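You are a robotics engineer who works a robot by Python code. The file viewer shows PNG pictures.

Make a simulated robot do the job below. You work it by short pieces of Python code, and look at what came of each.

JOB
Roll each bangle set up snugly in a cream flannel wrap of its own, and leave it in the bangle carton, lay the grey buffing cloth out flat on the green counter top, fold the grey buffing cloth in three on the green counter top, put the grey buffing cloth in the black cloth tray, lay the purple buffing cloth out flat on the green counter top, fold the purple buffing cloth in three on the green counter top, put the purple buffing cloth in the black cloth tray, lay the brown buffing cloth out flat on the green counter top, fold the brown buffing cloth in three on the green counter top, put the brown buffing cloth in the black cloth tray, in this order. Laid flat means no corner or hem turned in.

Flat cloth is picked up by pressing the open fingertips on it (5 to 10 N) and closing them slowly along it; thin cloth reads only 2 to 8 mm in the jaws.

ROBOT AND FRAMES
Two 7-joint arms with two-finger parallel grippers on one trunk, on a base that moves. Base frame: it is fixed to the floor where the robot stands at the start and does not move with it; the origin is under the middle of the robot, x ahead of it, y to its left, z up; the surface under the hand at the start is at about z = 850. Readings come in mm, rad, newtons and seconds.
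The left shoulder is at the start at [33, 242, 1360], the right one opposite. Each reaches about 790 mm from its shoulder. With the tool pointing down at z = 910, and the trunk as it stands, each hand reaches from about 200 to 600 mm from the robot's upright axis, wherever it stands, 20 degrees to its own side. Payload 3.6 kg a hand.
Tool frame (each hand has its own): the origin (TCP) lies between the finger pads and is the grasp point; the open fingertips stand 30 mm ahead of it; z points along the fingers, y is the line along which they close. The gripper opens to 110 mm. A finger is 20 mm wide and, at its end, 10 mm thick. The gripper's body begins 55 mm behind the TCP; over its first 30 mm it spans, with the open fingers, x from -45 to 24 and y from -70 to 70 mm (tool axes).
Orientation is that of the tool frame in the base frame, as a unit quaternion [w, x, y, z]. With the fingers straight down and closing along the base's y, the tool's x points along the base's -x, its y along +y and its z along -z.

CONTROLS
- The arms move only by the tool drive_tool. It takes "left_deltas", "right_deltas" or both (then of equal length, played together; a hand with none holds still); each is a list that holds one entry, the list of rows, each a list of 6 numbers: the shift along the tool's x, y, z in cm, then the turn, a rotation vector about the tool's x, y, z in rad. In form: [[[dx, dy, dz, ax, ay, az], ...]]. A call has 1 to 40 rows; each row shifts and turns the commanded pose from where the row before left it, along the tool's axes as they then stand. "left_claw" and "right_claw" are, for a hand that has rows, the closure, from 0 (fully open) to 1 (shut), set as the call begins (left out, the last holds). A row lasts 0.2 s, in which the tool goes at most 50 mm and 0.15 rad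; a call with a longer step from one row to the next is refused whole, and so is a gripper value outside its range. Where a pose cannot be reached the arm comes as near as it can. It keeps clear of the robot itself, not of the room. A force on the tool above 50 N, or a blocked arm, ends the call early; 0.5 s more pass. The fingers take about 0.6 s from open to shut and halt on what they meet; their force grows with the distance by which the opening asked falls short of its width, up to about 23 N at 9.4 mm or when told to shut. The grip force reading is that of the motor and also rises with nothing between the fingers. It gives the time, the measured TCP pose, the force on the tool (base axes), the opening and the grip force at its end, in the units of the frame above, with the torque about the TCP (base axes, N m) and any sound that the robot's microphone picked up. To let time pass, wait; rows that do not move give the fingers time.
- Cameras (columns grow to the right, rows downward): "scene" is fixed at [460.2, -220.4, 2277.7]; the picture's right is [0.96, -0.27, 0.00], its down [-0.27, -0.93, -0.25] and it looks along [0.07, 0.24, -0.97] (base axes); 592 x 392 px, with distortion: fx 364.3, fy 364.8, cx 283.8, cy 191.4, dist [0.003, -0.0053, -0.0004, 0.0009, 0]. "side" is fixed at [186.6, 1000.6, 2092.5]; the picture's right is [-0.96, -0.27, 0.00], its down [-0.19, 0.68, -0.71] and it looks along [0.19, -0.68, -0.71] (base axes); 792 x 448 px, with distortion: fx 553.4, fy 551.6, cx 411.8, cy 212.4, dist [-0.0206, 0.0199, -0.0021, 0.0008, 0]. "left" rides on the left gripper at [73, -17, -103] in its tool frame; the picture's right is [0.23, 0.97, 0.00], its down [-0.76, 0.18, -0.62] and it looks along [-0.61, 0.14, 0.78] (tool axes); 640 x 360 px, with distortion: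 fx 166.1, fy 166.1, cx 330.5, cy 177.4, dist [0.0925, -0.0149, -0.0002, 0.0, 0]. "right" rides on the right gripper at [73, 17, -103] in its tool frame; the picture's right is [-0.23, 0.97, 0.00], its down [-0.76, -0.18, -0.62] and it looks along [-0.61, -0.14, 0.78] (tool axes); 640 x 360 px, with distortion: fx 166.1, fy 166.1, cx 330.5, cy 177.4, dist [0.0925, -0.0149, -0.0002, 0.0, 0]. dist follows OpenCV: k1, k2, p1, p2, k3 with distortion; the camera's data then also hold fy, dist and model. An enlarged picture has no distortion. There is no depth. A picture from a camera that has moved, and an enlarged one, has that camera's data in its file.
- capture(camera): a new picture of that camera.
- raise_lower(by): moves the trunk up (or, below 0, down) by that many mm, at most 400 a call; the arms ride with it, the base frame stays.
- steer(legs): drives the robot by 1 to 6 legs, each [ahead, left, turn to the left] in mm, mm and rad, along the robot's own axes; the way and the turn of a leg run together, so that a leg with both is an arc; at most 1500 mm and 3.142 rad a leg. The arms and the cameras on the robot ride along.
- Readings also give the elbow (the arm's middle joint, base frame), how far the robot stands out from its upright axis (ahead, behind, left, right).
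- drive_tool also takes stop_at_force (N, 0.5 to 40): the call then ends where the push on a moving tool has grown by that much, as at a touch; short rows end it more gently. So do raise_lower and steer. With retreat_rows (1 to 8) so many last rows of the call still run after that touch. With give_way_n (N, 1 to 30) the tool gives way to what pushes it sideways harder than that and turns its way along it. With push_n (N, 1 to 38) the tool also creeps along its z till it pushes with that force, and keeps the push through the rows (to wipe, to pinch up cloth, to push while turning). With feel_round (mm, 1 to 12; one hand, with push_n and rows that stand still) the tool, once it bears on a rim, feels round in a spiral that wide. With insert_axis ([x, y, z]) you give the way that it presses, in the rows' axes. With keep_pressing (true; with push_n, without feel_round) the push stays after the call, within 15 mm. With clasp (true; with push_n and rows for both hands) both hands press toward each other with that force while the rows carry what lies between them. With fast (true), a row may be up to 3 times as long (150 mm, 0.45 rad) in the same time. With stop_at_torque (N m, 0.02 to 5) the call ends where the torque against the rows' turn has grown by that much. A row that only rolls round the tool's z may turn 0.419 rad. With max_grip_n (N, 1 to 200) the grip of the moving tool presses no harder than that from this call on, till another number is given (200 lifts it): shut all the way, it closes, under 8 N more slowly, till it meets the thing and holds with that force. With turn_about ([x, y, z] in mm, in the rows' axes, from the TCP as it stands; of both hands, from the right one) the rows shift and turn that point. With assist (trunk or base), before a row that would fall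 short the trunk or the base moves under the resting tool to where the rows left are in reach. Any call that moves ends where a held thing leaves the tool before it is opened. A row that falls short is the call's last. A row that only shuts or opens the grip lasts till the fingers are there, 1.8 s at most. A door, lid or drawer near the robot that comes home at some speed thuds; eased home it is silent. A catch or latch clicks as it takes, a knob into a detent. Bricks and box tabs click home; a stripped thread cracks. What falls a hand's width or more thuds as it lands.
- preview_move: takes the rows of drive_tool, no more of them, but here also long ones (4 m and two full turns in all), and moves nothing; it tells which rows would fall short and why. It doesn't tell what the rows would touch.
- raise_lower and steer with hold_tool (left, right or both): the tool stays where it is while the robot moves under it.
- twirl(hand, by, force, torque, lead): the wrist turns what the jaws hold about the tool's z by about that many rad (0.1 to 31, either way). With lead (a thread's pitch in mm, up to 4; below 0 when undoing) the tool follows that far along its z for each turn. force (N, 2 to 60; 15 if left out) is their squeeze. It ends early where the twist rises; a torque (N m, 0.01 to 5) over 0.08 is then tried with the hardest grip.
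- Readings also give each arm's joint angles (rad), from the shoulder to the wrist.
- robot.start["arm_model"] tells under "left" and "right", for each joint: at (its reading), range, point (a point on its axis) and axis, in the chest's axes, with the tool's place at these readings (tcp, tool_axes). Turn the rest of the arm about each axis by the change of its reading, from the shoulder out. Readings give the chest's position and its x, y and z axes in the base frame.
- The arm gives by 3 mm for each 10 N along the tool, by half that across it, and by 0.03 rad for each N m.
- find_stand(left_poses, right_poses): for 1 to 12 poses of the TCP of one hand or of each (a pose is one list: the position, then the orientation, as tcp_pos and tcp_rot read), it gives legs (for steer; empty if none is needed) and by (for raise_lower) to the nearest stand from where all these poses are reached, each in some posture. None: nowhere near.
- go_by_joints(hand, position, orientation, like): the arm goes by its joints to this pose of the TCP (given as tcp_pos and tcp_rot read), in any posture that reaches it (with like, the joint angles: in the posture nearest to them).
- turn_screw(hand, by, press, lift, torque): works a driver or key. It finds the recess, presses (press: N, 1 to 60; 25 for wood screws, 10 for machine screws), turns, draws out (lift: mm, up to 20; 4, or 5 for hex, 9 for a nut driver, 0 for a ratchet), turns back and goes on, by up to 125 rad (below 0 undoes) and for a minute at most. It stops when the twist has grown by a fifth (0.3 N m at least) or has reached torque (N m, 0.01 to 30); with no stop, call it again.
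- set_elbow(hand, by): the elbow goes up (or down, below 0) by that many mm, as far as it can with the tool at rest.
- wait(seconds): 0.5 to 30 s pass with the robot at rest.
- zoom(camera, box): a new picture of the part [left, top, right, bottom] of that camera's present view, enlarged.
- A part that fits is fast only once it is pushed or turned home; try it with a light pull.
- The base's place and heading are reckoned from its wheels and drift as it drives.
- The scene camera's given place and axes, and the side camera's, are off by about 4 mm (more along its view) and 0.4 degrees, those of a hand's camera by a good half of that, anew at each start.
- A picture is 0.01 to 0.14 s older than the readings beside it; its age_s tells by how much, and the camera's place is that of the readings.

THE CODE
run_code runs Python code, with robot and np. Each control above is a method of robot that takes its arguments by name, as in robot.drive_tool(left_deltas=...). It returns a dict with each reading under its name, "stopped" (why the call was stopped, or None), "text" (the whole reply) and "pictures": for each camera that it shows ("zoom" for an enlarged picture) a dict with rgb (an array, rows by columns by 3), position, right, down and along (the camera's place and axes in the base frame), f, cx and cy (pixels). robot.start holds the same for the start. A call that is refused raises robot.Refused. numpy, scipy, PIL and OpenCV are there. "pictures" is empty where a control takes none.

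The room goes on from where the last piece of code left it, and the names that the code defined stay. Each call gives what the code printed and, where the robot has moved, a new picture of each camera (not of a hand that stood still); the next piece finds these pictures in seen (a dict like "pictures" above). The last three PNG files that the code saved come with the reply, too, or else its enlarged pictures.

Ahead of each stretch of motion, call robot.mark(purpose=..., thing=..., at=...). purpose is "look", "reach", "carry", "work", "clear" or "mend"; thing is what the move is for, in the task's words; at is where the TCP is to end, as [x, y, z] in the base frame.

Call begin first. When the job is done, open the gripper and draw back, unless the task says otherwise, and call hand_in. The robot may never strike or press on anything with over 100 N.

Request:
begin()

```text
The code runs in /workdir/runs/start0.
clock: 0.0
left_tcp_pos: [322.5, 136.7, 1345.7]
left_tcp_rot: [0.001, 0.001, 1.0, 0.003]
left_ft_force: [0.0, 0.0, 0.0]
left_ft_torque: [0.0, 0.0, 0.0]
left_opening: 110.0
left_gripper_force: 0.0
left_joint angles: [1.995, 0.667, -1.384, 2.082, -1.887, 2.231, -2.443]
left_elbow: [274.8, 411.9, 1464.1]
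right_tcp_pos: [331.4, -116.5, 1332.1]
right_tcp_rot: [-0.002, 0.002, 1.0, 0.005]
right_ft_force: [0.0, 0.0, 0.0]
right_ft_torque: [0.0, 0.0, 0.0]
right_opening: 110.0
right_gripper_force: 0.1
right_joint angles: [1.979, 0.613, -1.422, 2.051, -1.869, 2.147, -2.382]
right_elbow: [285.0, -398.0, 1462.0]
trunk travel left (down, up): [-474.0, 290.0]
robot x, y, heading: [0.3, 0.9, 0.001]
stands out: [390.0, 310.0, 480.0, 460.0]
chest position: [14.0, 0.2, 1359.9]
chest axes: [[0.9993, 0.0, -0.0374], [0.0, 1.0, 0.0], [0.0374, 0.0, 0.9993]]
at 0 s; pictures: scene, right, left, side
```

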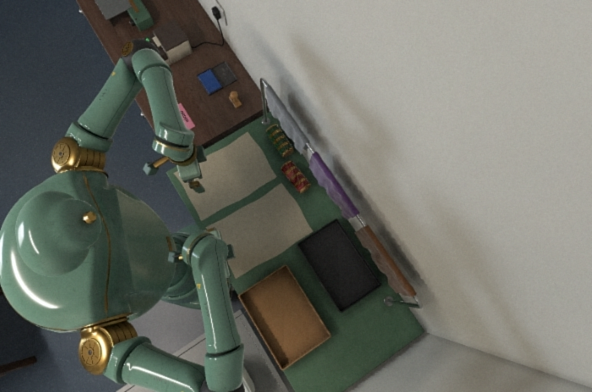

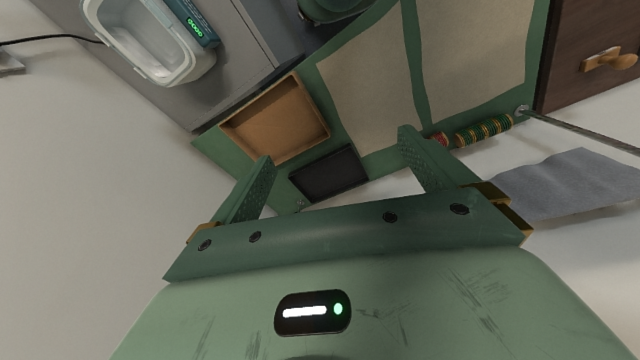

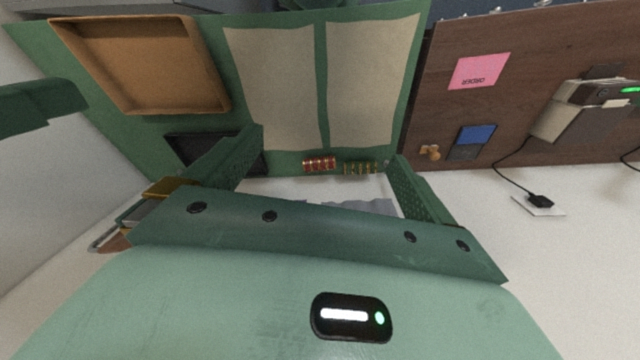

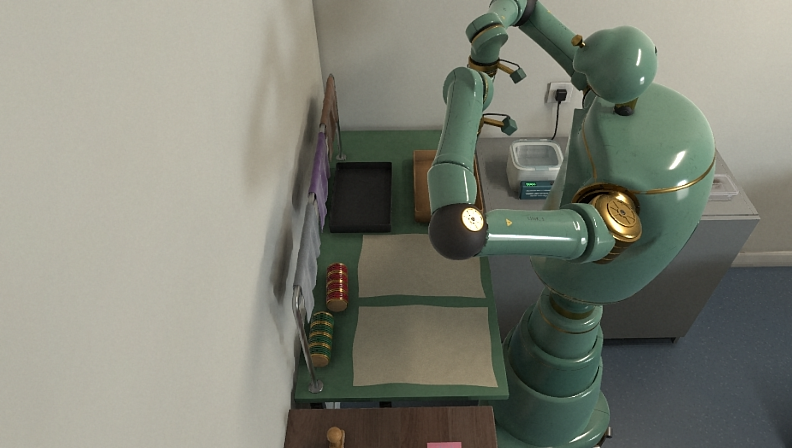

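```python
import json
print(robot.start.keys())
for k,v in robot.start['pictures'].items():
    print(k,{kk:(vv if kk!='rgb' else vv.shape) for kk,vv in v.items()})
print(robot.start['arm_model'])
from PIL import Image
def sv(p,name):
    Image.fromarray(p['rgb']).save(name)
r=robot.zoom(camera='side',box=[270,210,520,420]); z1=r['pictures']['zoom']; sv(z1,'a.png')
r=robot.zoom(camera='side',box=[270,60,520,260]); z2=r['pictures']['zoom']; sv(z2,'b.png')
r=robot.zoom(camera='scene',box=[150,60,450,392]); z3=r['pictures']['zoom']; sv(z3,'c.png')
for z in (z1,z2,z3): print({kk:(vv if kk!='rgb' else vv.shape) for kk,vv in z.items()})
```

```text
dict_keys(['stopped', 'text', 'clock', 'left_tcp_pos', 'left_tcp_rot', 'left_ft_force', 'left_ft_torque', 'left_opening', 'left_gripper_force', 'left_joint angles', 'left_elbow', 'right_tcp_pos', 'right_tcp_rot', 'right_ft_force', 'right_ft_torque', 'right_opening', 'right_gripper_force', 'right_joint angles', 'right_elbow', 'trunk travel left (down, up)', 'robot x, y, heading', 'stands out', 'chest position', 'chest axes', 'pictures', 'arm_model'])
scene {'position': array([ 460.2, -220.4, 2277.7]), 'right': array([ 0.9618, -0.2736,  0.    ]), 'down': array([-0.2652, -0.9322, -0.2464]), 'along': array([ 0.0674,  0.237 , -0.9692]), 'f': 364.3, 'cx': 283.8, 'cy': 191.4, 'fy': 364.8, 'dist': array([ 0.003 , -0.0053, -0.0004,  0.0009,  0.    ]), 'model': 'radial', 'age_s': 0.101, 'rgb': (392, 592, 3)}
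right {'position': array([ 258.6, -100.2, 1434.8]), 'right': array([0.2309, 0.9729, 0.0078]), 'down': array([ 0.7627, -0.186 ,  0.6195]), 'along': array([ 0.6042, -0.1371, -0.7849]), 'f': 166.1, 'cx': 330.5, 'cy': 177.4, 'fy': 166.1, 'dist': array([ 0.0925, -0.0149, -0.0002,  0.    ,  0.    ]), 'model': 'radial', 'age_s': 0.12, 'rgb': (360, 640, 3)}
left {'position': array([ 249.5,  119.5, 1448.2]), 'right': array([-0.2252,  0.9743,  0.0033]), 'down': array([0.7598, 0.1735, 0.6265]), 'along': array([ 0.6099,  0.1435, -0.7794]), 'f': 166.1, 'cx': 330.5, 'cy': 177.4, 'fy': 166.1, 'dist': array([ 0.0925, -0.0149, -0.0002,  0.    ,  0.    ]), 'model': 'radial', 'age_s': 0.133, 'rgb': (360, 640, 3)}
side {'position': array([ 186.6, 1000.6, 2092.5]), 'right': array([-0.9631, -0.2691,  0.    ]), 'down': array([-0.1906,  0.6822, -0.7059]), 'along': array([ 0.19  , -0.6799, -0.7083]), 'f': 553.4, 'cx': 411.8, 'cy': 212.4, 'fy': 551.6, 'dist': array([-0.0206,  0.0199, -0.0021,  0.0008,  0.    ]), 'model': 'radial', 'age_s': 0.123, 'rgb': (448, 792, 3)}
{'left': {'at': [1.99456, 0.66637, -1.38387, 2.08183, -1.88688, 2.23088, -2.44433], 'range': [[-1.15192, 2.96706], [-0.40143, 2.56563], [-2.56563, 2.56563], [0.03491, 2.51327], [-2.86234, 2.86234], [-2.86234, 2.86234], [-3.00197, 3.00197]], 'point': [[19.4, 173.7, 0.2], [19.4, 241.7, 0.2], [86.5, 299.5, 30.5], [256.9, 412.0, 113.4], [288.0, 326.8, 146.8], [300.8, 135.6, 187.4], [303.0, 135.9, 132.4]], 'axis': [[0.0, -1.0, 0.0], [-0.4116, 0.0, 0.9114], [-0.7164, -0.6181, -0.3235], [0.5091, -0.1461, -0.8482], [-0.0657, 0.976, -0.2075], [0.5364, 0.6603, 0.5256], [-0.0403, -0.0051, 0.9992]], 'slides': [False, False, False, False, False, False, False], 'tcp': [308.5, 136.6, -2.5], 'tool_axes': [[-0.9992, 0.0017, -0.0403], [0.0015, 1.0, 0.0052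], [0.0403, 0.0051, -0.9992]]}, 'right': {'at': [1.97833, 0.61296, -1.42297, 2.05146, -1.86942, 2.14675, -2.38255], 'range': [[-1.15192, 2.96706], [-0.40143, 2.56563], [-2.56563, 2.56563], [0.03491, 2.51327], [-2.86234, 2.86234], [-2.86234, 2.86234], [-3.00197, 3.00197]], 'point': [[19.4, -173.7, 0.2], [19.4, -241.7, 0.2], [89.7, -295.6, 30.6], [267.2, -397.6, 112.0], [298.8, -311.0, 140.9], [311.4, -118.4, 174.3], [313.2, -117.8, 119.3]], 'axis': [[0.0, -1.0, 0.0], [0.3967, 0.0, -0.9179], [0.7508, -0.5753, 0.3245], [-0.4702, -0.1206, 0.8743], [0.0641, 0.9833, 0.1701], [-0.5767, 0.6351, -0.5139], [0.034, 0.0098, -0.9994]], 'slides': [False, False, False, False, False, False, False], 'tcp': [317.8, -116.5, -15.6], 'tool_axes': [[-0.9994, 0.0034, -0.034], [0.0031, 1.0, 0.0099], [0.034, 0.0098, -0.9994]]}}
{'position': array([ 186.6, 1000.6, 2092.5]), 'right': array([-0.9631, -0.2691,  0.    ]), 'down': array([-0.1906,  0.6822, -0.7059]), 'along': array([ 0.19  , -0.6799, -0.7083]), 'f': 1166.6, 'cx': 431.7, 'cy': 4.9, 'age_s': 0.123, 'rgb': (447, 792, 3)}
{'position': array([ 186.6, 1000.6, 2092.5]), 'right': array([-0.9631, -0.2691,  0.    ]), 'down': array([-0.1906,  0.6822, -0.7059]), 'along': array([ 0.19  , -0.6799, -0.7083]), 'f': 1231.3, 'cx': 433.6, 'cy': 340.4, 'age_s': 0.123, 'rgb': (447, 792, 3)}
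{'position': array([ 460.2, -220.4, 2277.7]), 'right': array([ 0.9618, -0.2736,  0.    ]), 'down': array([-0.2652, -0.9322, -0.2464]), 'along': array([ 0.0674,  0.237 , -0.9692]), 'f': 431.1, 'cx': 277.0, 'cy': 155.1, 'age_s': 0.101, 'rgb': (393, 592, 3)}
at 0 s; pictures: a.png, b.png, c.png
```

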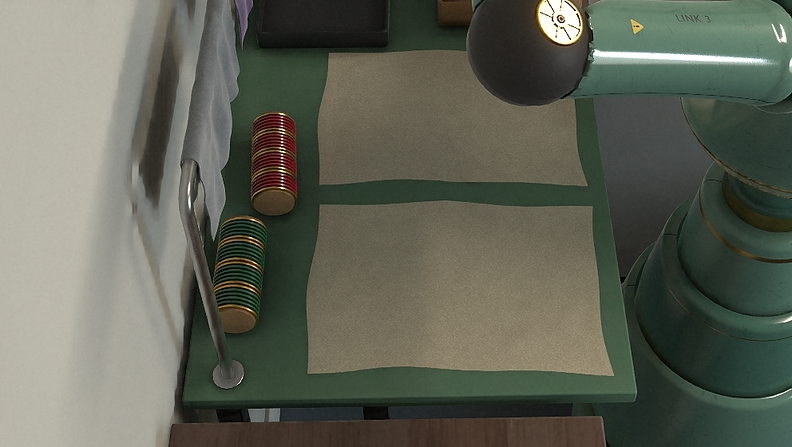

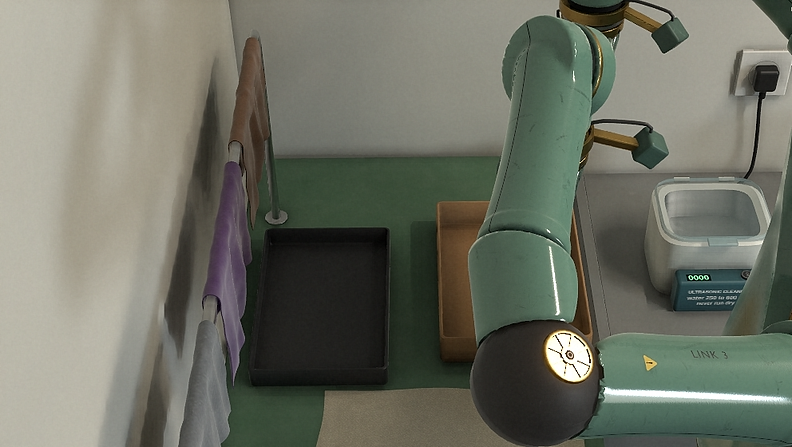

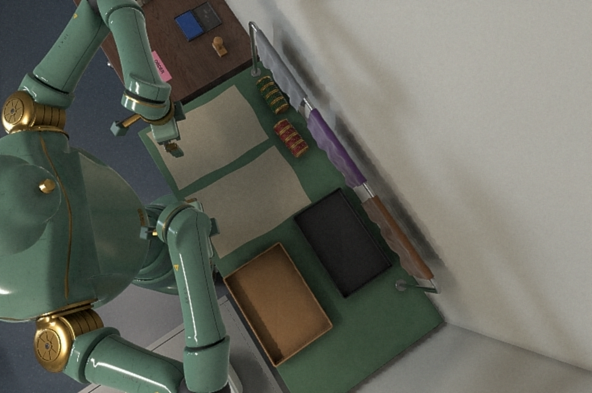

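```python
import cv2
from scipy.spatial.transform import Rotation as Rot
np.set_printoptions(precision=1,suppress=True,linewidth=150)
def ray(p,u,v):
    f=p['f']; fy=p.get('fy',f)
    if 'dist' in p and p['dist'] is not None:
        K=np.array([[f,0,p['cx']],[0,fy,p['cy']],[0,0,1.]])
        xy=cv2.undistortPointsIter(np.array([[[u,v]]],float),K,np.array(p['dist'],float),None,None,(3,100,1e-9))[0,0]
    else: xy=np.array([(u-p['cx'])/f,(v-p['cy'])/fy])
    d=xy[0]*np.array(p['right'])+xy[1]*np.array(p['down'])+np.array(p['along'])
    return np.array(p['position'],float),d/np.linalg.norm(d)
def bp(p,u,v,z=850):
    o,d=ray(p,u,v); return o+d*(z-o[2])/d[2]
def proj(p,X):
    X=np.atleast_2d(np.array(X,float))-np.array(p['position'])
    c=np.stack([X@p['right'],X@p['down'],X@p['along']],1)
    x=c[:,0]/c[:,2];y=c[:,1]/c[:,2]
    if 'dist' in p and p['dist'] is not None:
        k1,k2,p1,p2,k3=p['dist'];r2=x*x+y*y;s=1+k1*r2+k2*r2**2+k3*r2**3
        x,y=x*s+2*p1*x*y+p2*(r2+2*x*x),y*s+p1*(r2+2*y*y)+2*p2*x*y
    return np.stack([p['f']*x+p['cx'],p.get('fy',p['f'])*y+p['cy']],1)
def tri(*obs):
    A=np.zeros((3,3));b=np.zeros(3);rs=[]
    for p,u,v in obs:
        o,d=ray(p,u,v);M=np.eye(3)-np.outer(d,d);A+=M;b+=M@o;rs.append((o,M))
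    X=np.linalg.solve(A,b)
    return X,[round(float(np.linalg.norm(M@(X-o))),1) for o,M in rs]
def zoom(cam,box,name=None):
    z=robot.zoom(camera=cam,box=list(box))['pictures']['zoom']
    if name: sv(z,name)
    return z
for n,uv in dict(c1=(184,402),c2=(636,399),w1a=(308,373),w1b=(614,376),w1c=(593,206),w1d=(320,204),w2a=(320,184),w2b=(587,186),w2d=(329,53),post=(228,375)).items():
    print(n,bp(z1,*uv))
print(tri((z1,308,373),(z3,235,85)),tri((z1,320,204),(z3,270,140)),tri((z1,320,184),(z3,274,145)),tri((z1,329,53),(z3,311,201)),tri((z2,276,217),(z3,401,286)))
za=zoom('scene',[230,60,350,210],'a.png')
zb=zoom('scene',[290,160,450,340],'b.png')
zc=zoom('scene',[220,230,370,380],'c.png')
```

```text
c1 [618.3 489.  850. ]
c2 [130.1 348.9 850. ]
w1a [496.2 418.6 850. ]
w1b [158.5 328.  850. ]
w1c [222.5 103.1 850. ]
w1d [560.9 194.5 850. ]
w2a [571.4 164.7 850. ]
w2b [235.5  74.2 850. ]
w2d [636.4 -57.7 850. ]
post [583.4 445.5 850. ]
(array([490.8, 418.4, 851.6]), [5.0, 5.0]) (array([556.8, 190.1, 844.7]), [5.7, 5.7]) (array([564.6, 166.5, 853.9]), [5.6, 5.6]) (array([629.2, -53.2, 856. ]), [4.9, 4.9]) (array([ 826.8, -389.4,  851.2]), [6.6, 6.6])
at 0 s; pictures: a.png, b.png, c.png
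```

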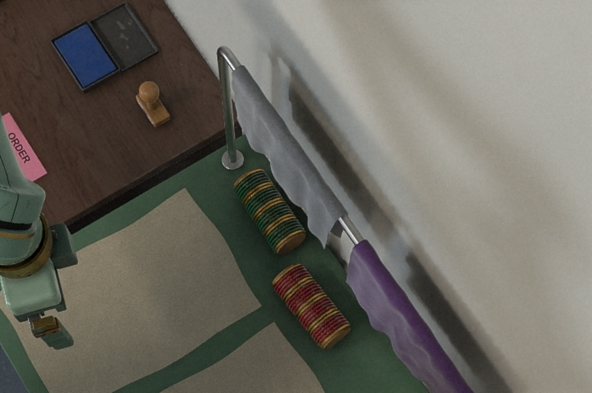

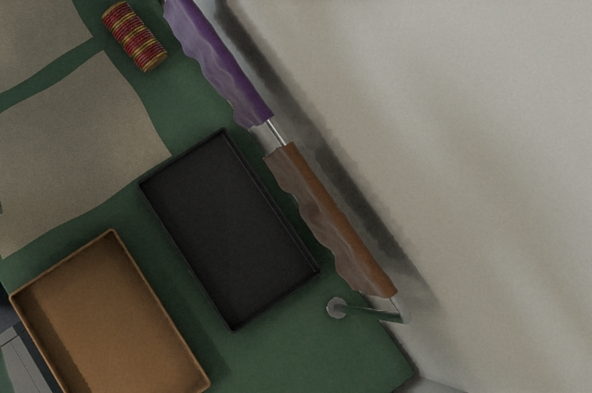

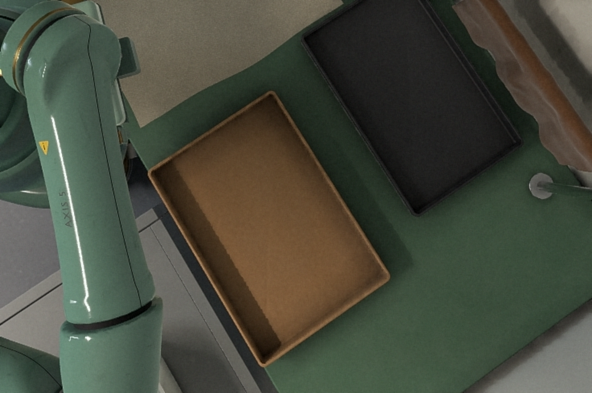

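```python
TH=np.radians(16.0)
U=np.array([np.cos(TH),np.sin(TH),0]);V=np.array([-np.sin(TH),np.cos(TH),0]);Z=np.array([0,0,1.])
def W(u,v,z): return u*U+v*V+z*Z
def C(X): X=np.array(X,float); return np.array([X@U,X@V,X[2]])
def ortho(ps,u0,u1,v0,v1,z=850,s=1.0,name=None,grid=50):
    # picture: up = +u, left = +v
    if isinstance(ps,dict): ps=[ps]
    us=np.arange(u1,u0,-1/s);vs=np.arange(v1,v0,-1/s)
    VV,UU=np.meshgrid(vs,us)
    X=UU[...,None]*U+VV[...,None]*V+z*Z
    out=np.zeros(UU.shape+(3,),np.uint8)
    for p in ps:
        q=proj(p,X.reshape(-1,3)).reshape(UU.shape+(2,)).astype(np.float32)
        h,w=p['rgb'].shape[:2]
        dep=(X-np.array(p['position']))@np.array(p['along'])
        ok=(q[...,0]>=0)&(q[...,0]<w-1)&(q[...,1]>=0)&(q[...,1]<h-1)&(dep>0)
        if 'dist' in p:
            ok&=dep/np.linalg.norm(X-np.array(p['position']),axis=-1)>0.42
        im=cv2.remap(p['rgb'],q[...,0],q[...,1],cv2.INTER_CUBIC)
        out[ok]=im[ok]
    out=np.clip(255*(out/255.)**0.75,0,255).astype(np.uint8)
    if grid:
        ov=out.copy()
        for u in range(int(np.ceil(u0/grid))*grid,int(u1)+1,grid):
            y=int(round((u1-u)*s));cv2.line(ov,(0,y),(ov.shape[1],y),(255,255,0),1)
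        for v in range(int(np.ceil(v0/grid))*grid,int(v1)+1,grid):
            x=int(round((v1-v)*s));cv2.line(ov,(x,0),(x,ov.shape[0]),(255,255,0),1)
        out=cv2.addWeighted(ov,0.25,out,0.75,0)
        for u in range(int(np.ceil(u0/grid))*grid,int(u1)+1,grid):
            y=int(round((u1-u)*s));cv2.putText(out,str(u),(0,y-2),0,0.38,(255,255,255),1)
        for v in range(int(np.ceil(v0/grid))*grid,int(v1)+1,grid):
            x=int(round((v1-v)*s));cv2.putText(out,str(v),(x+1,10),0,0.38,(255,255,255),1)
    if name: Image.fromarray(out).save(name)
    return out
def mosaic(cam,u0,u1,v0,v1,z=850,n=(2,2)):
    p=robot.capture(camera=cam)['pictures'][cam]; ps=[p]
    h,w=p['rgb'].shape[:2]
    for i in range(n[0]):
        for j in range(n[1]):
            a0=u0+(u1-u0)*i/n[0];a1=u0+(u1-u0)*(i+1)/n[0];b0=v0+(v1-v0)*j/n[1];b1=v0+(v1-v0)*(j+1)/n[1]
            q=proj(p,[W(a,b,z) for a in(a0,a1) for b in (b0,b1)])
            l,t=q.min(0)-3;r_,b=q.max(0)+3
            l=max(0,l);t=max(0,t);r_=min(w,r_);b=min(h,b)
            if r_-l>10 and b-t>10: ps.append(zoom(cam,[int(l),int(t),int(r_),int(b)]))
    return ps
ms=mosaic('scene',180,800,-800,400,n=(2,4)); ortho(ms,180,800,-800,400,name='a.png')
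md=mosaic('side',180,800,-800,400,n=(2,4)); ortho(md,180,800,-800,400,name='b.png')
ortho(robot.start['pictures']['left'],180,800,-800,400,name='c.png');
```

```text
at 0 s; pictures: a.png, b.png, c.png
```

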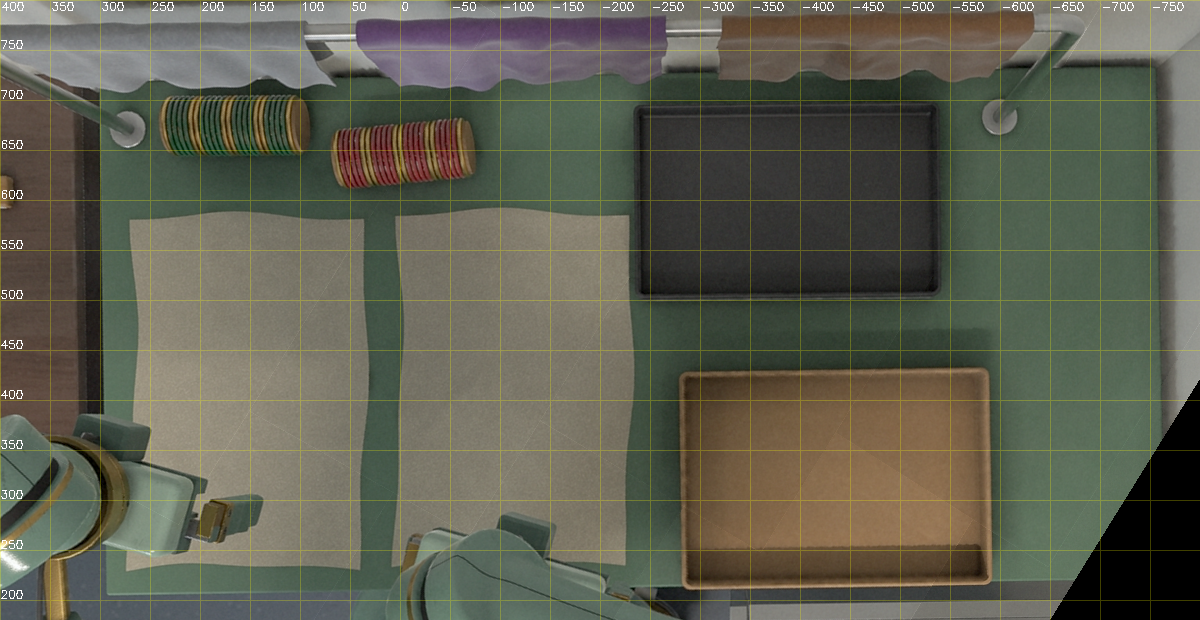

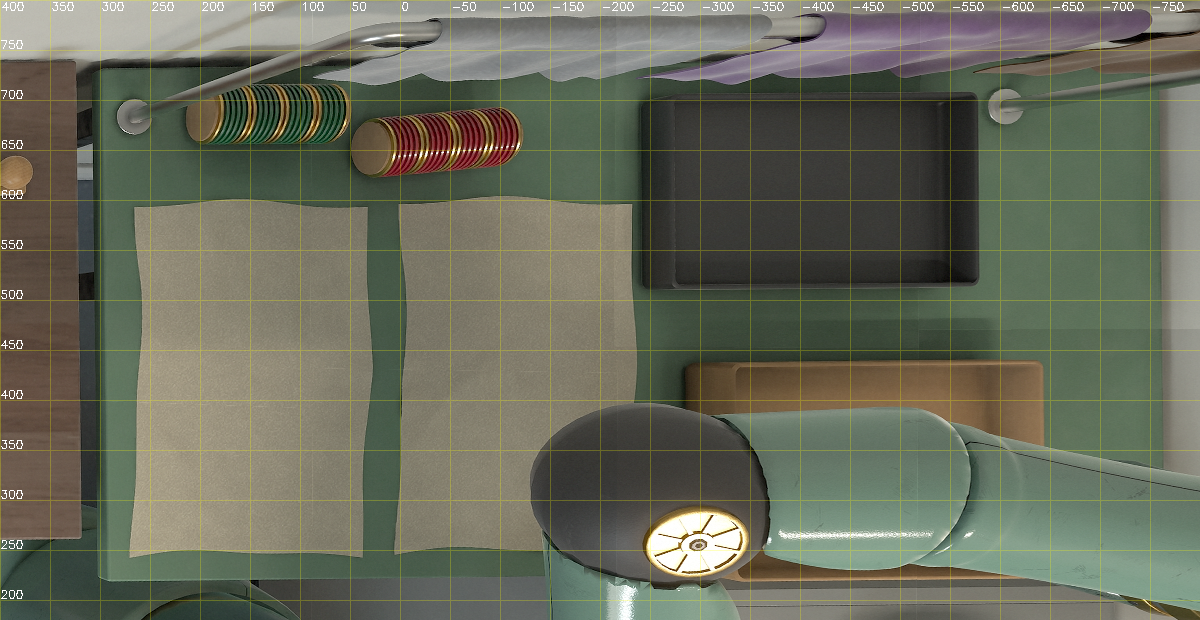

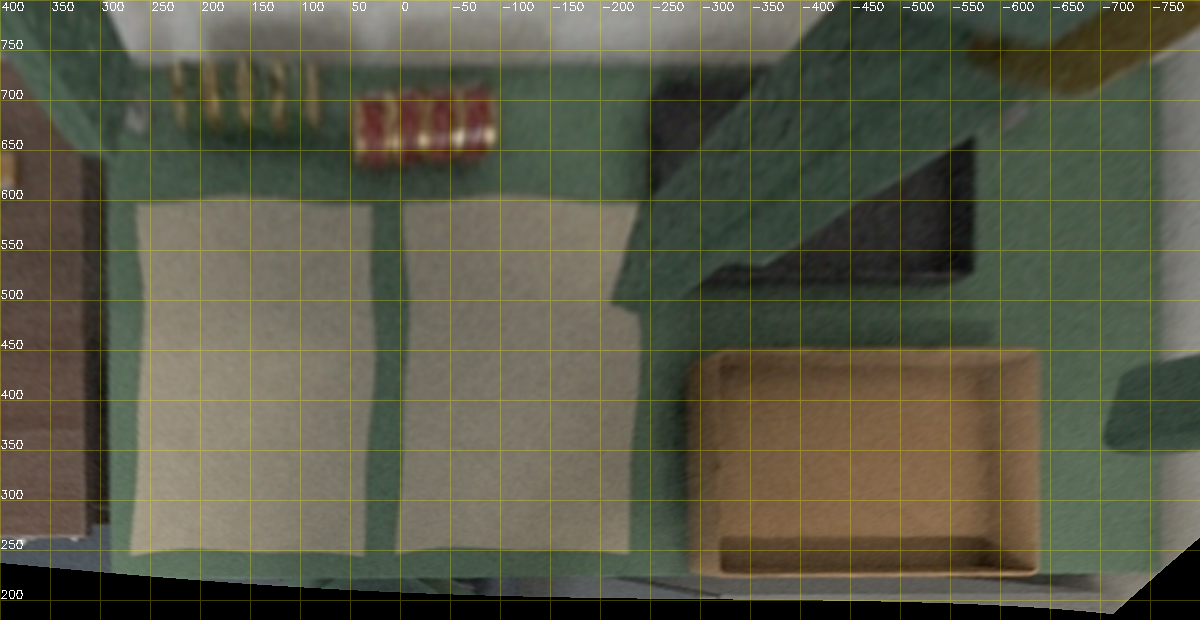

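```python
def bright(p,name,g=0.7):
    Image.fromarray(np.clip(255*(p['rgb']/255.)**g,0,255).astype(np.uint8)).save(name)
zs1=zoom('side',[260,180,380,400]);bright(zs1,'a.png')
zs2=zoom('side',[280,65,380,235]);bright(zs2,'b.png')
zs3=zoom('scene',[245,70,345,200]);bright(zs3,'c.png')
```

```text
at 0 s; pictures: a.png, b.png, c.png
```

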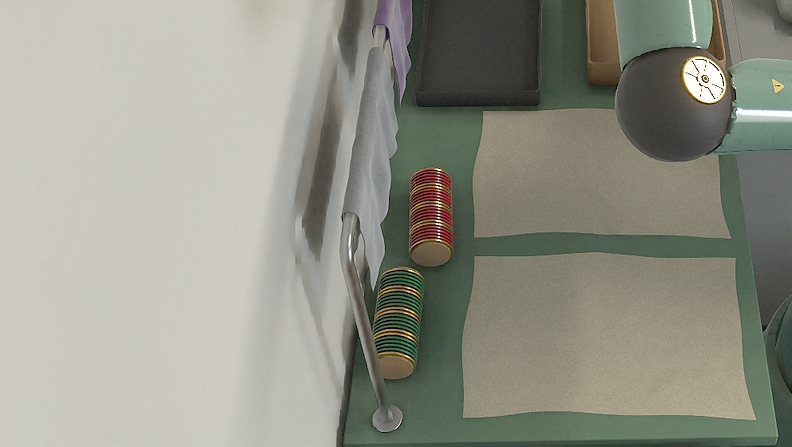

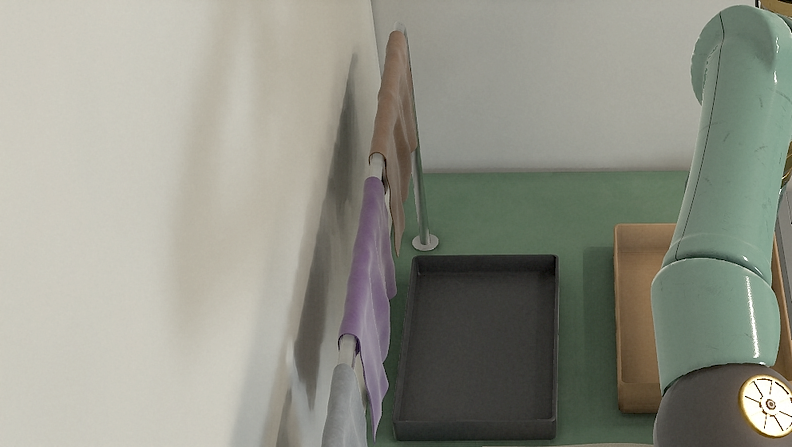

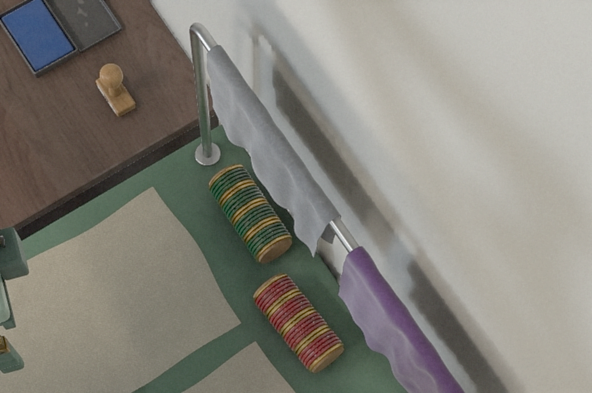

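```python
zr1=zoom('right',[400,80,640,240]);bright(zr1,'a.png')
zl1=zoom('left',[240,130,420,230]);bright(zl1,'b.png')
zs4=zoom('scene',[310,170,440,320]);bright(zs4,'c.png')
```

```text
at 0 s; pictures: a.png, b.png, c.png
```

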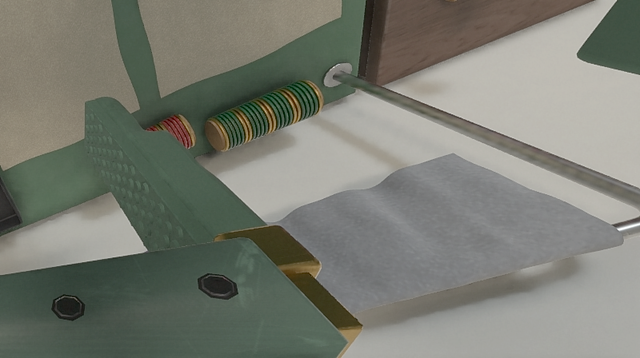

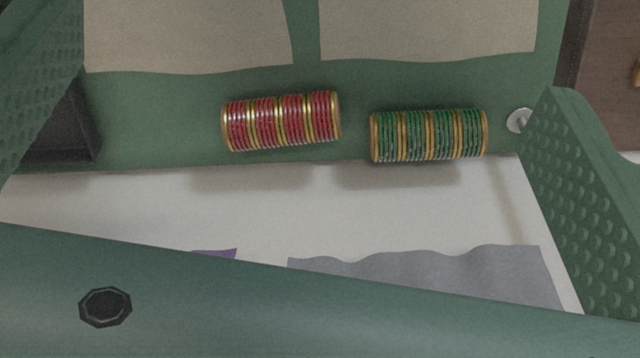

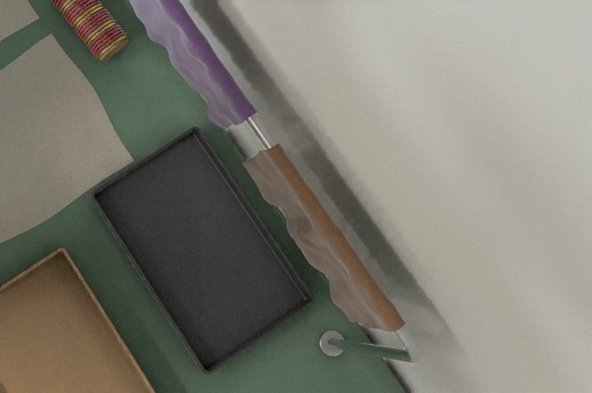

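```python
# correspondences on counter: (true from side/left) vs (scene ortho)
true=np.array([[594,265],[595,32],[597,0],[597,-234],[244,270],[244,37],[247,5],[248,-228],[684,266],[693,-604]],float)
scn=np.array([[581,271],[582,36],[584,4],[586,-229],[229,274],[231,40],[234,8],[235,-226],[670,273],[683,-599]],float)
from scipy.optimize import least_squares
P0=robot.start['pictures']['scene']
px=proj(P0,[W(a,b,850) for a,b in scn])
def fixcam(p,x):
    q=dict(p);Rm=Rot.from_rotvec(x[:3]).as_matrix()
    for k in('right','down','along'): q[k]=Rm@np.array(p[k])
    q['position']=np.array(p['position'])+x[3:6];return q
def res(x): return np.r_[(proj(fixcam(P0,x),[W(a,b,850) for a,b in true])-px).ravel()*4,x[3:]/4,x[:3]/0.007]
SC=least_squares(res,np.zeros(6),x_scale=[.01]*3+[4]*3).x
print(SC[:3]*57.3,SC[3:],res(SC))
_zoom0=zoom
def zoom(cam,box,name=None):
    z=robot.zoom(camera=cam,box=[int(b) for b in box])['pictures']['zoom']
    if cam=='scene': z=fixcam(z,SC)
    if name: bright(z,name)
    return z
def cap(cam):
    p=robot.capture(camera=cam)['pictures'][cam]
    return fixcam(p,SC) if cam=='scene' else p
def T(*o):
    X,r=tri(*o);return C(X),r
s3=fixcam(zs3,SC);s4=fixcam(zs4,SC)
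print('grey hem L',T((zr1,453,153),(zl1,540,245)),T((zr1,453,153),(zs1,374,290)))
print('grey top L',T((zr1,618,235),(zs1,351,215),(s3,214,48)))
print('grey hem R',T((zl1,289,258),(s3,314,257)))
print('purple hem L',T((zl1,237,248),(s3,338,292),(zs2,376,441)))
print('purple top L',T((s3,355,251),(zs2,348,336)))
print('grey top R',T((s3,335,216),(zs2,343,366)))
print('purple top R',T((s4,251,114),(zs2,374,177)))
print('brown top L',T((s4,273,146),(zs2,377,154)))
print('brown top R',T((s4,399,328),(zs2,398,31)))
print('brown hem L',T((s4,243,164),(zs2,398,256)))
print('green endL',T((zs1,394,365),(zl1,487,133)))
print('green endR',T((s3,275,249),(zr1,217,135),(zl1,374,138)))
print('red endL',T((zs1,430,253),(zl1,340,115)))
print('red endR',T((s3,326,358),(zl1,225,128)))
```

```text
[-0.1 -0.4 -0.3] [ 2.3  2.4 -2. ] [-0.5  0.9 -0.2 -0.7 -0.  -0.7  0.   0.9 -0.  -0.3 -0.6  0.  -0.4 -0.   0.7 -1.1  0.7  0.9  0.3 -0.   0.6  0.6 -0.5 -0.2 -0.9 -0.8]
grey hem L (array([ 671.8,  222.2, 1072.3]), [0.3, 0.3]) (array([ 676.8,  228.2, 1066.8]), [1.7, 1.7])
grey top L (array([ 682.7,  225.2, 1196.2]), [2.1, 1.7, 2.4])
grey hem R (array([ 674.7,   -3.5, 1073.2]), [0.2, 0.2])
purple hem L (array([ 677.7,  -51.3, 1055.9]), [1.8, 1.9, 0.9])
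purple top L (array([ 686.4,  -53.9, 1192.5]), [0.7, 0.7])
grey top R (array([ 687. ,  -11.4, 1196.3]), [1.1, 1.1])
purple top R (array([ 688.1, -285.3, 1198.1]), [0.2, 0.2])
brown top L (array([ 689.5, -329. , 1194.8]), [0.4, 0.4])
brown top R (array([ 689.9, -565.4, 1196.7]), [0.7, 0.7])
brown hem L (array([ 681.7, -326.5, 1058.9]), [0.2, 0.2])
green endL (array([677.5, 216.3, 888.1]), [1.3, 1.3])
green endR (array([681.1,  88. , 884.5]), [2.3, 3.1, 0.8])
red endL (array([649.1,  49.3, 881.3]), [0.5, 0.5])
red endR (array([655. , -79.7, 891.3]), [1.9, 1.9])
at 0 s; pictures: none, as the robot has not moved
```

```python
zb1=zoom('side',[440,200,792,448],'a.png')
zb2=zoom('scene',[130,110,250,230],'b.png')
zb3=zoom('left',[0,40,200,200],'c.png')
def ori(zdir,xdir):
    # counter-frame directions -> base rotation matrix
    z=W(*zdir);z=z/np.linalg.norm(z);x=W(*xdir);x=x-z*(x@z);x/=np.linalg.norm(x)
    return np.stack([x,np.cross(z,x),z],1)
def quat(Rm):
    q=Rot.from_matrix(Rm).as_quat();return [float(q[3]),float(q[0]),float(q[1]),float(q[2])]
def mat(q): return Rot.from_quat([q[1],q[2],q[3],q[0]]).as_matrix()
def P7(c,Rm): return [float(a) for a in W(*c)]+quat(Rm)
def tz(deg): return (np.sin(np.radians(deg)),0,-np.cos(np.radians(deg)))
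for nm,kw in dict(
 green=dict(left_poses=[P7((670,152,900),ori(tz(25),(0,1,0)))]),
 green2=dict(left_poses=[P7((670,152,900),ori(tz(25),(0,-1,0)))]),
 redL=dict(left_poses=[P7((645,-15,900),ori(tz(20),(0,1,0)))]),
 redR=dict(right_poses=[P7((645,-15,900),ori(tz(20),(0,-1,0)))]),
 brown=dict(right_poses=[P7((680,-555,1070),ori((1,0.6,0),(0,0,1)))],left_poses=[P7((680,-335,1070),ori((1,-0.6,0),(0,0,1)))]),
 near=dict(right_poses=[P7((260,-200,880),ori(tz(0),(0,-1,0)))],left_poses=[P7((260,-30,880),ori(tz(0),(0,1,0)))]),
 tray=dict(right_poses=[P7((600,-490,890),ori(tz(10),(0,-1,0)))],left_poses=[P7((600,-280,890),ori(tz(10),(0,1,0)))]),
 ).items():
    r=robot.find_stand(**kw);print(nm,r['text'])
```

```text
green legs: []
by: -200.0
green2 legs: []
by: -200.0
redL legs: [[75.0, 0.0, 0.0]]
by: -100.0
redR legs: [[75.0, 75.0, 0.0], [0.0, 0.0, 0.262]]
by: -200.0
brown legs: [[150.0, 0.0, 0.0]]
by: -100.0
near legs: []
by: 0.0
tray legs: None
by: None
at 0 s; pictures: scene, side, a.png, b.png, c.png
```

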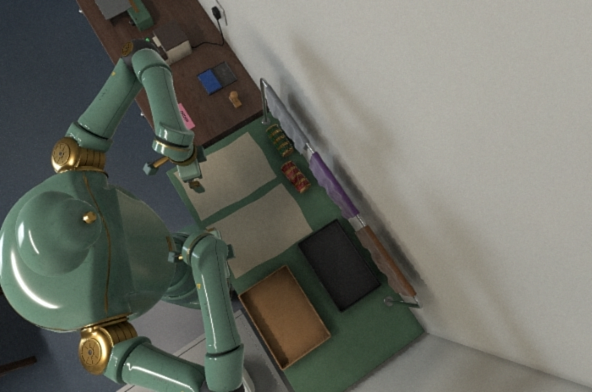

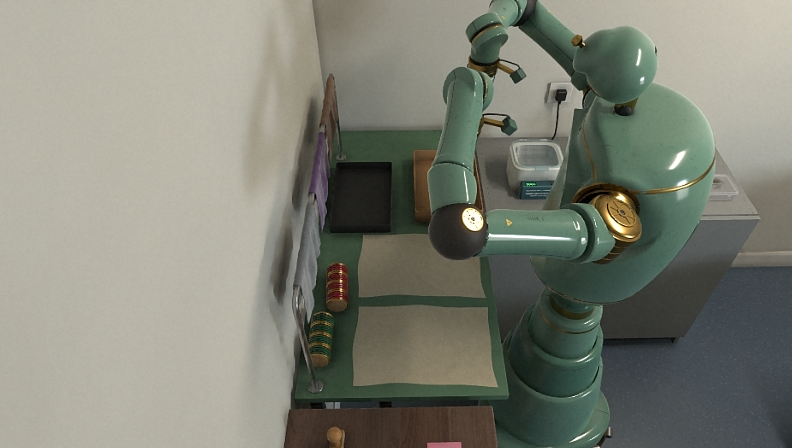

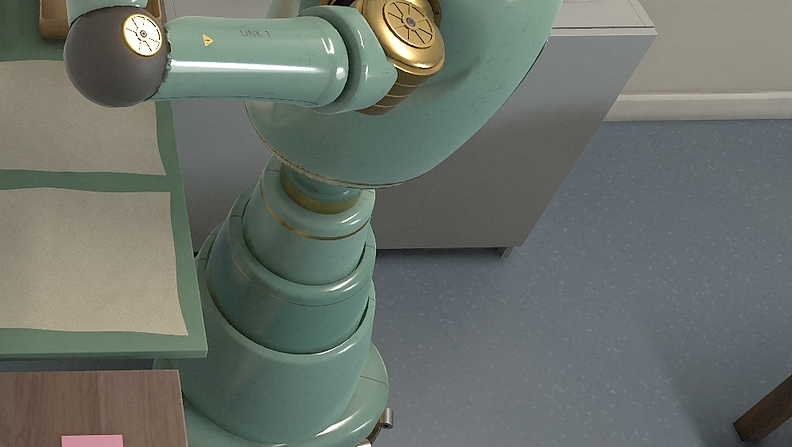

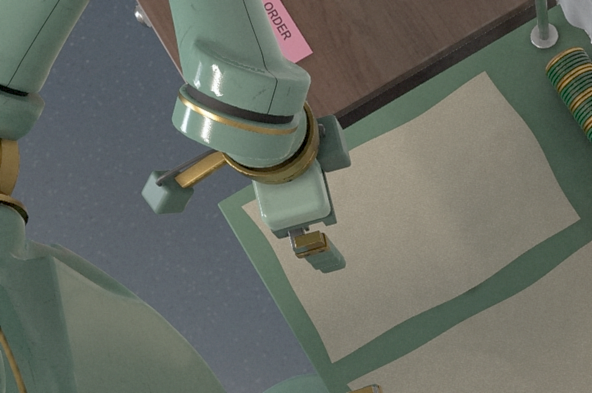

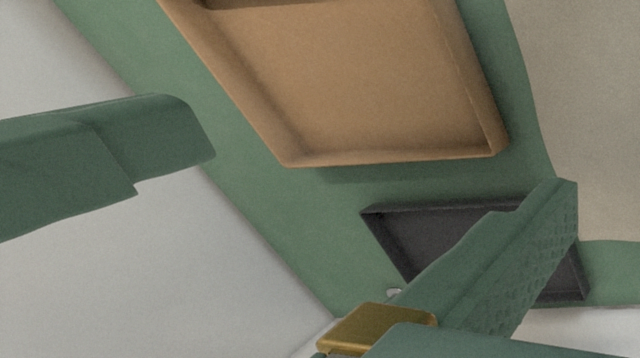

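```python
from scipy.spatial.transform import Slerp
AM=robot.start['arm_model']
ST=dict(robot.start)
def upd(r):
    for k,v in r.items():
        if k not in('pictures','text'): ST[k]=v
    return r
def pose(h): return C(ST[h+'_tcp_pos']),mat(ST[h+'_tcp_rot'])
def fk(h,q,chest=None):
    m=AM[h];Rm=np.eye(3);t=np.zeros(3);pts=[]
    for i in range(7):
        p=np.array(m['point'][i]);a=np.array(m['axis'][i]);a=a/np.linalg.norm(a)
        pts.append(Rm@p+t)
        Ri=Rot.from_rotvec(a*(q[i]-m['at'][i])).as_matrix()
        t=t+Rm@(p-Ri@p);Rm=Rm@Ri
    tcp=Rm@np.array(m['tcp'])+t;Rt=Rm@np.array(m['tool_axes']).T
    cp,ca=chest if chest is not None else (np.array(ST['chest position']),np.array(ST['chest axes']).T)
    return ca@tcp+cp,ca@Rt,[ca@p+cp for p in pts]
def ik(h,c,Rm,q0=None,chest=None,w=0.5):
    rg=np.array(AM[h]['range']);q0=np.array(ST[h+'_joint angles'] if q0 is None else q0,float)
    X=W(*c)
    def f(q):
        p,Rt,_=fk(h,q,chest);return np.r_[p-X,300*Rot.from_matrix(Rt@Rm.T).as_rotvec(),w*(q-q0)]
    s=least_squares(f,np.clip(q0,rg[:,0]+.031,rg[:,1]-.031),bounds=(rg[:,0]+.03,rg[:,1]-.03))
    return s.x,np.linalg.norm(s.fun[:6])
print(fk('left',ST['left_joint angles'])[0],ST['left_tcp_pos'])
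def rows_from(p0,R0,seq):
    rows=[];p=W(*p0);Rm=R0
    for c,Rn in seq:
        X=W(*c);d=Rm.T@(X-p);w=Rot.from_matrix(Rm.T@Rn).as_rotvec()
        rows.append([float(a) for a in np.r_[d/10,w]]);p=X;Rm=Rn
    return rows
def dense(p0,R0,wps,smooth=True):
    # polyline through waypoints -> dense samples; corners rounded a little
    P=[np.array(p0,float)];Rs=[R0]
    for c,Rn in wps: P.append(np.array(c,float));Rs.append(Rs[-1] if Rn is None else Rn)
    return P,Rs
def seg_cost(P,Rs,step,rstep):
    return np.array([max(np.linalg.norm(P[i+1]-P[i])/step,np.linalg.norm(Rot.from_matrix(Rs[i].T@Rs[i+1]).as_rotvec())/rstep,1e-6) for i in range(len(P)-1)])
def sample(P,Rs,cost,n,ease=True):
    s=np.r_[0,np.cumsum(cost)];sl=Slerp(s,Rot.from_matrix(np.array(Rs)));P=np.array(P)
    w=np.ones(n)
    if ease and n>=4: w[0]=0.6;w[-1]=0.5
    t=np.clip(np.cumsum(w)/w.sum()*s[-1],0,s[-1])
    return [(np.array([np.interp(a,s,P[:,k]) for k in range(3)]),sl(a).as_matrix()) for a in t]
def plan(L=None,R=None,step=40,rstep=0.13,ease=True,start=None):
    d={}
    for h,wps in(('left',L),('right',R)):
        if wps is None: continue
        p0,R0=start[h] if start and h in start else pose(h)
        P,Rs=dense(p0,R0,wps);d[h]=[P,Rs,seg_cost(P,Rs,step,rstep)]
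    if len(d)==2 and len(d['left'][2])==len(d['right'][2]):
        m=np.maximum(d['left'][2],d['right'][2]);d['left'][2]=m;d['right'][2]=m
    tot=max(v[2].sum() for v in d.values());n=max(1,int(np.ceil(tot)))
    if ease and n>=3: n+=1
    out={}
    for h,(P,Rs,c) in d.items():
        seq=sample(P,Rs,c,n,ease);out[h]=(rows_from(P[0],Rs[0],seq),seq)
    return out
def show(r=None):
    for h in('left','right'):
        p,Rm=pose(h);f=C(ST[h+'_ft_force'])
        print(f" {h[0]}: p{p} z{np.round(C(Rm[:,2])*100)} x{np.round(C(Rm[:,0])*100)} F{f} open {ST[h+'_opening']} g {ST[h+'_gripper_force']} q{np.round(np.array(ST[h+'_joint angles'])*57.3)}")
    if r is not None:
        print(' t',r.get('clock'),'stopped:',r.get('stopped'),'chest',C(ST['chest position']))
        for l in r['text'].split('\n'):
            if not any(l.startswith(k) for k in('left_','right_','clock','trunk tr','robot x','stands','chest')): print('  |',l)
def prev(L=None,R=None,**k):
    pl=plan(L,R,**k);r=robot.preview_move(**{h+'_deltas':[v[0][:40]] for h,v in pl.items()});print('n',[len(v[0]) for v in pl.values()],r['text']);return r
def cl(mm): return float(np.clip(1-mm/110,0,1))
def go(L=None,R=None,lo=None,ro=None,step=40,rstep=0.13,ease=True,hold=0,quiet=False,start=None,**kw):
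    pl=plan(L,R,step,rstep,ease,start)
    rows={h:v[0]+[[0.]*6]*hold for h,v in pl.items()};n=len(next(iter(rows.values())))
    k=int(np.ceil(n/40));m=int(np.ceil(n/k))
    for i in range(0,n,m):
        a={h+'_deltas':[v[i:i+m]] for h,v in rows.items()}
        if lo is not None and 'left' in rows: a['left_claw']=cl(lo)
        if ro is not None and 'right' in rows: a['right_claw']=cl(ro)
        r=upd(robot.drive_tool(**a,**kw))
        if r['stopped']: break
    if not quiet: show(r)
    return r
def grip(lo=None,ro=None,n=1,quiet=False,**kw):
    a={}
    if lo is not None: a.update(left_deltas=[[[0.]*6]*n],left_claw=cl(lo))
    if ro is not None: a.update(right_deltas=[[[0.]*6]*n],right_claw=cl(ro))
    r=upd(robot.drive_tool(**a,**kw))
    if not quiet: show(r)
    return r
def mark(purpose,thing,c): robot.mark(purpose=purpose,thing=thing,at=[float(round(a,1)) for a in W(*c)])
show()
print('cabinet',C(bp(zb1,655,37,850)),C(bp(zb1,520,246,60)),'base',C(bp(zb1,389,400,150)),'ped',C(bp(zb1,372,215,800)),C(bp(zb1,243,225,800)))
for nm,kw in dict(
 a=dict(left_poses=[P7((640,-15,900),ori(tz(25),(0,1,0))),P7((670,152,900),ori(tz(25),(0,1,0)))]),
 b=dict(left_poses=[P7((640,-15,900),ori(tz(25),(0,-1,0))),P7((670,152,900),ori(tz(25),(0,-1,0)))]),
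 carton=dict(right_poses=[P7((290,-430,900),ori(tz(0),(0,-1,0))),P7((370,-430,900),ori(tz(0),(0,-1,0))),P7((590,-115,900),ori(tz(10),(0,-1,0)))]),
 carton2=dict(right_poses=[P7((290,-430,900),ori(tz(0),(0,1,0))),P7((370,-430,900),ori(tz(0),(0,1,0))),P7((590,-115,900),ori(tz(10),(0,1,0)))]),
 cartonL=dict(left_poses=[P7((370,-430,900),ori(tz(0),(0,1,0)))]),
 trayR=dict(right_poses=[P7((600,-490,890),ori(tz(30),(0,-1,0)))]),
 trayL=dict(left_poses=[P7((600,-280,890),ori(tz(30),(0,1,0)))]),
 ).items():
    r=robot.find_stand(**kw);print(nm,r['text'].replace('\n',' '))
```

```text
[ 322.2  137.  1346. ] [322.5, 136.7, 1345.7]
 l: p[ 347.7   42.5 1345.7] z[   0.    1. -100.] x[-96.  28.  -0.] F[0. 0. 0.] open 110.0 g 0.0 q[ 114.   38.  -79.  119. -108.  128. -140.]
 r: p[ 286.5 -203.3 1332.1] z[  -0.    1. -100.] x[-96.  28.   0.] F[0. 0. 0.] open 110.0 g 0.1 q[ 113.   35.  -81.  118. -107.  123. -136.]
cabinet [-640.9 -283.4  850. ] [-706.2 -357.    60. ] base [-264.6   53.3  150. ] ped [-73.8  47.8 800. ] [128.8  64.5 800. ]
a legs: [] by: -200.0
b legs: [] by: -200.0
carton legs: [[75.0, 75.0, 0.0]] by: -200.0
carton2 legs: [[75.0, 75.0, 0.0]] by: -200.0
cartonL legs: [[0.0, 0.0, -1.047]] by: -100.0
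trayR legs: [[75.0, 0.0, 0.0]] by: -200.0
trayL legs: [[0.0, 0.0, -0.524]] by: -200.0
at 0 s; pictures: scene, side
```

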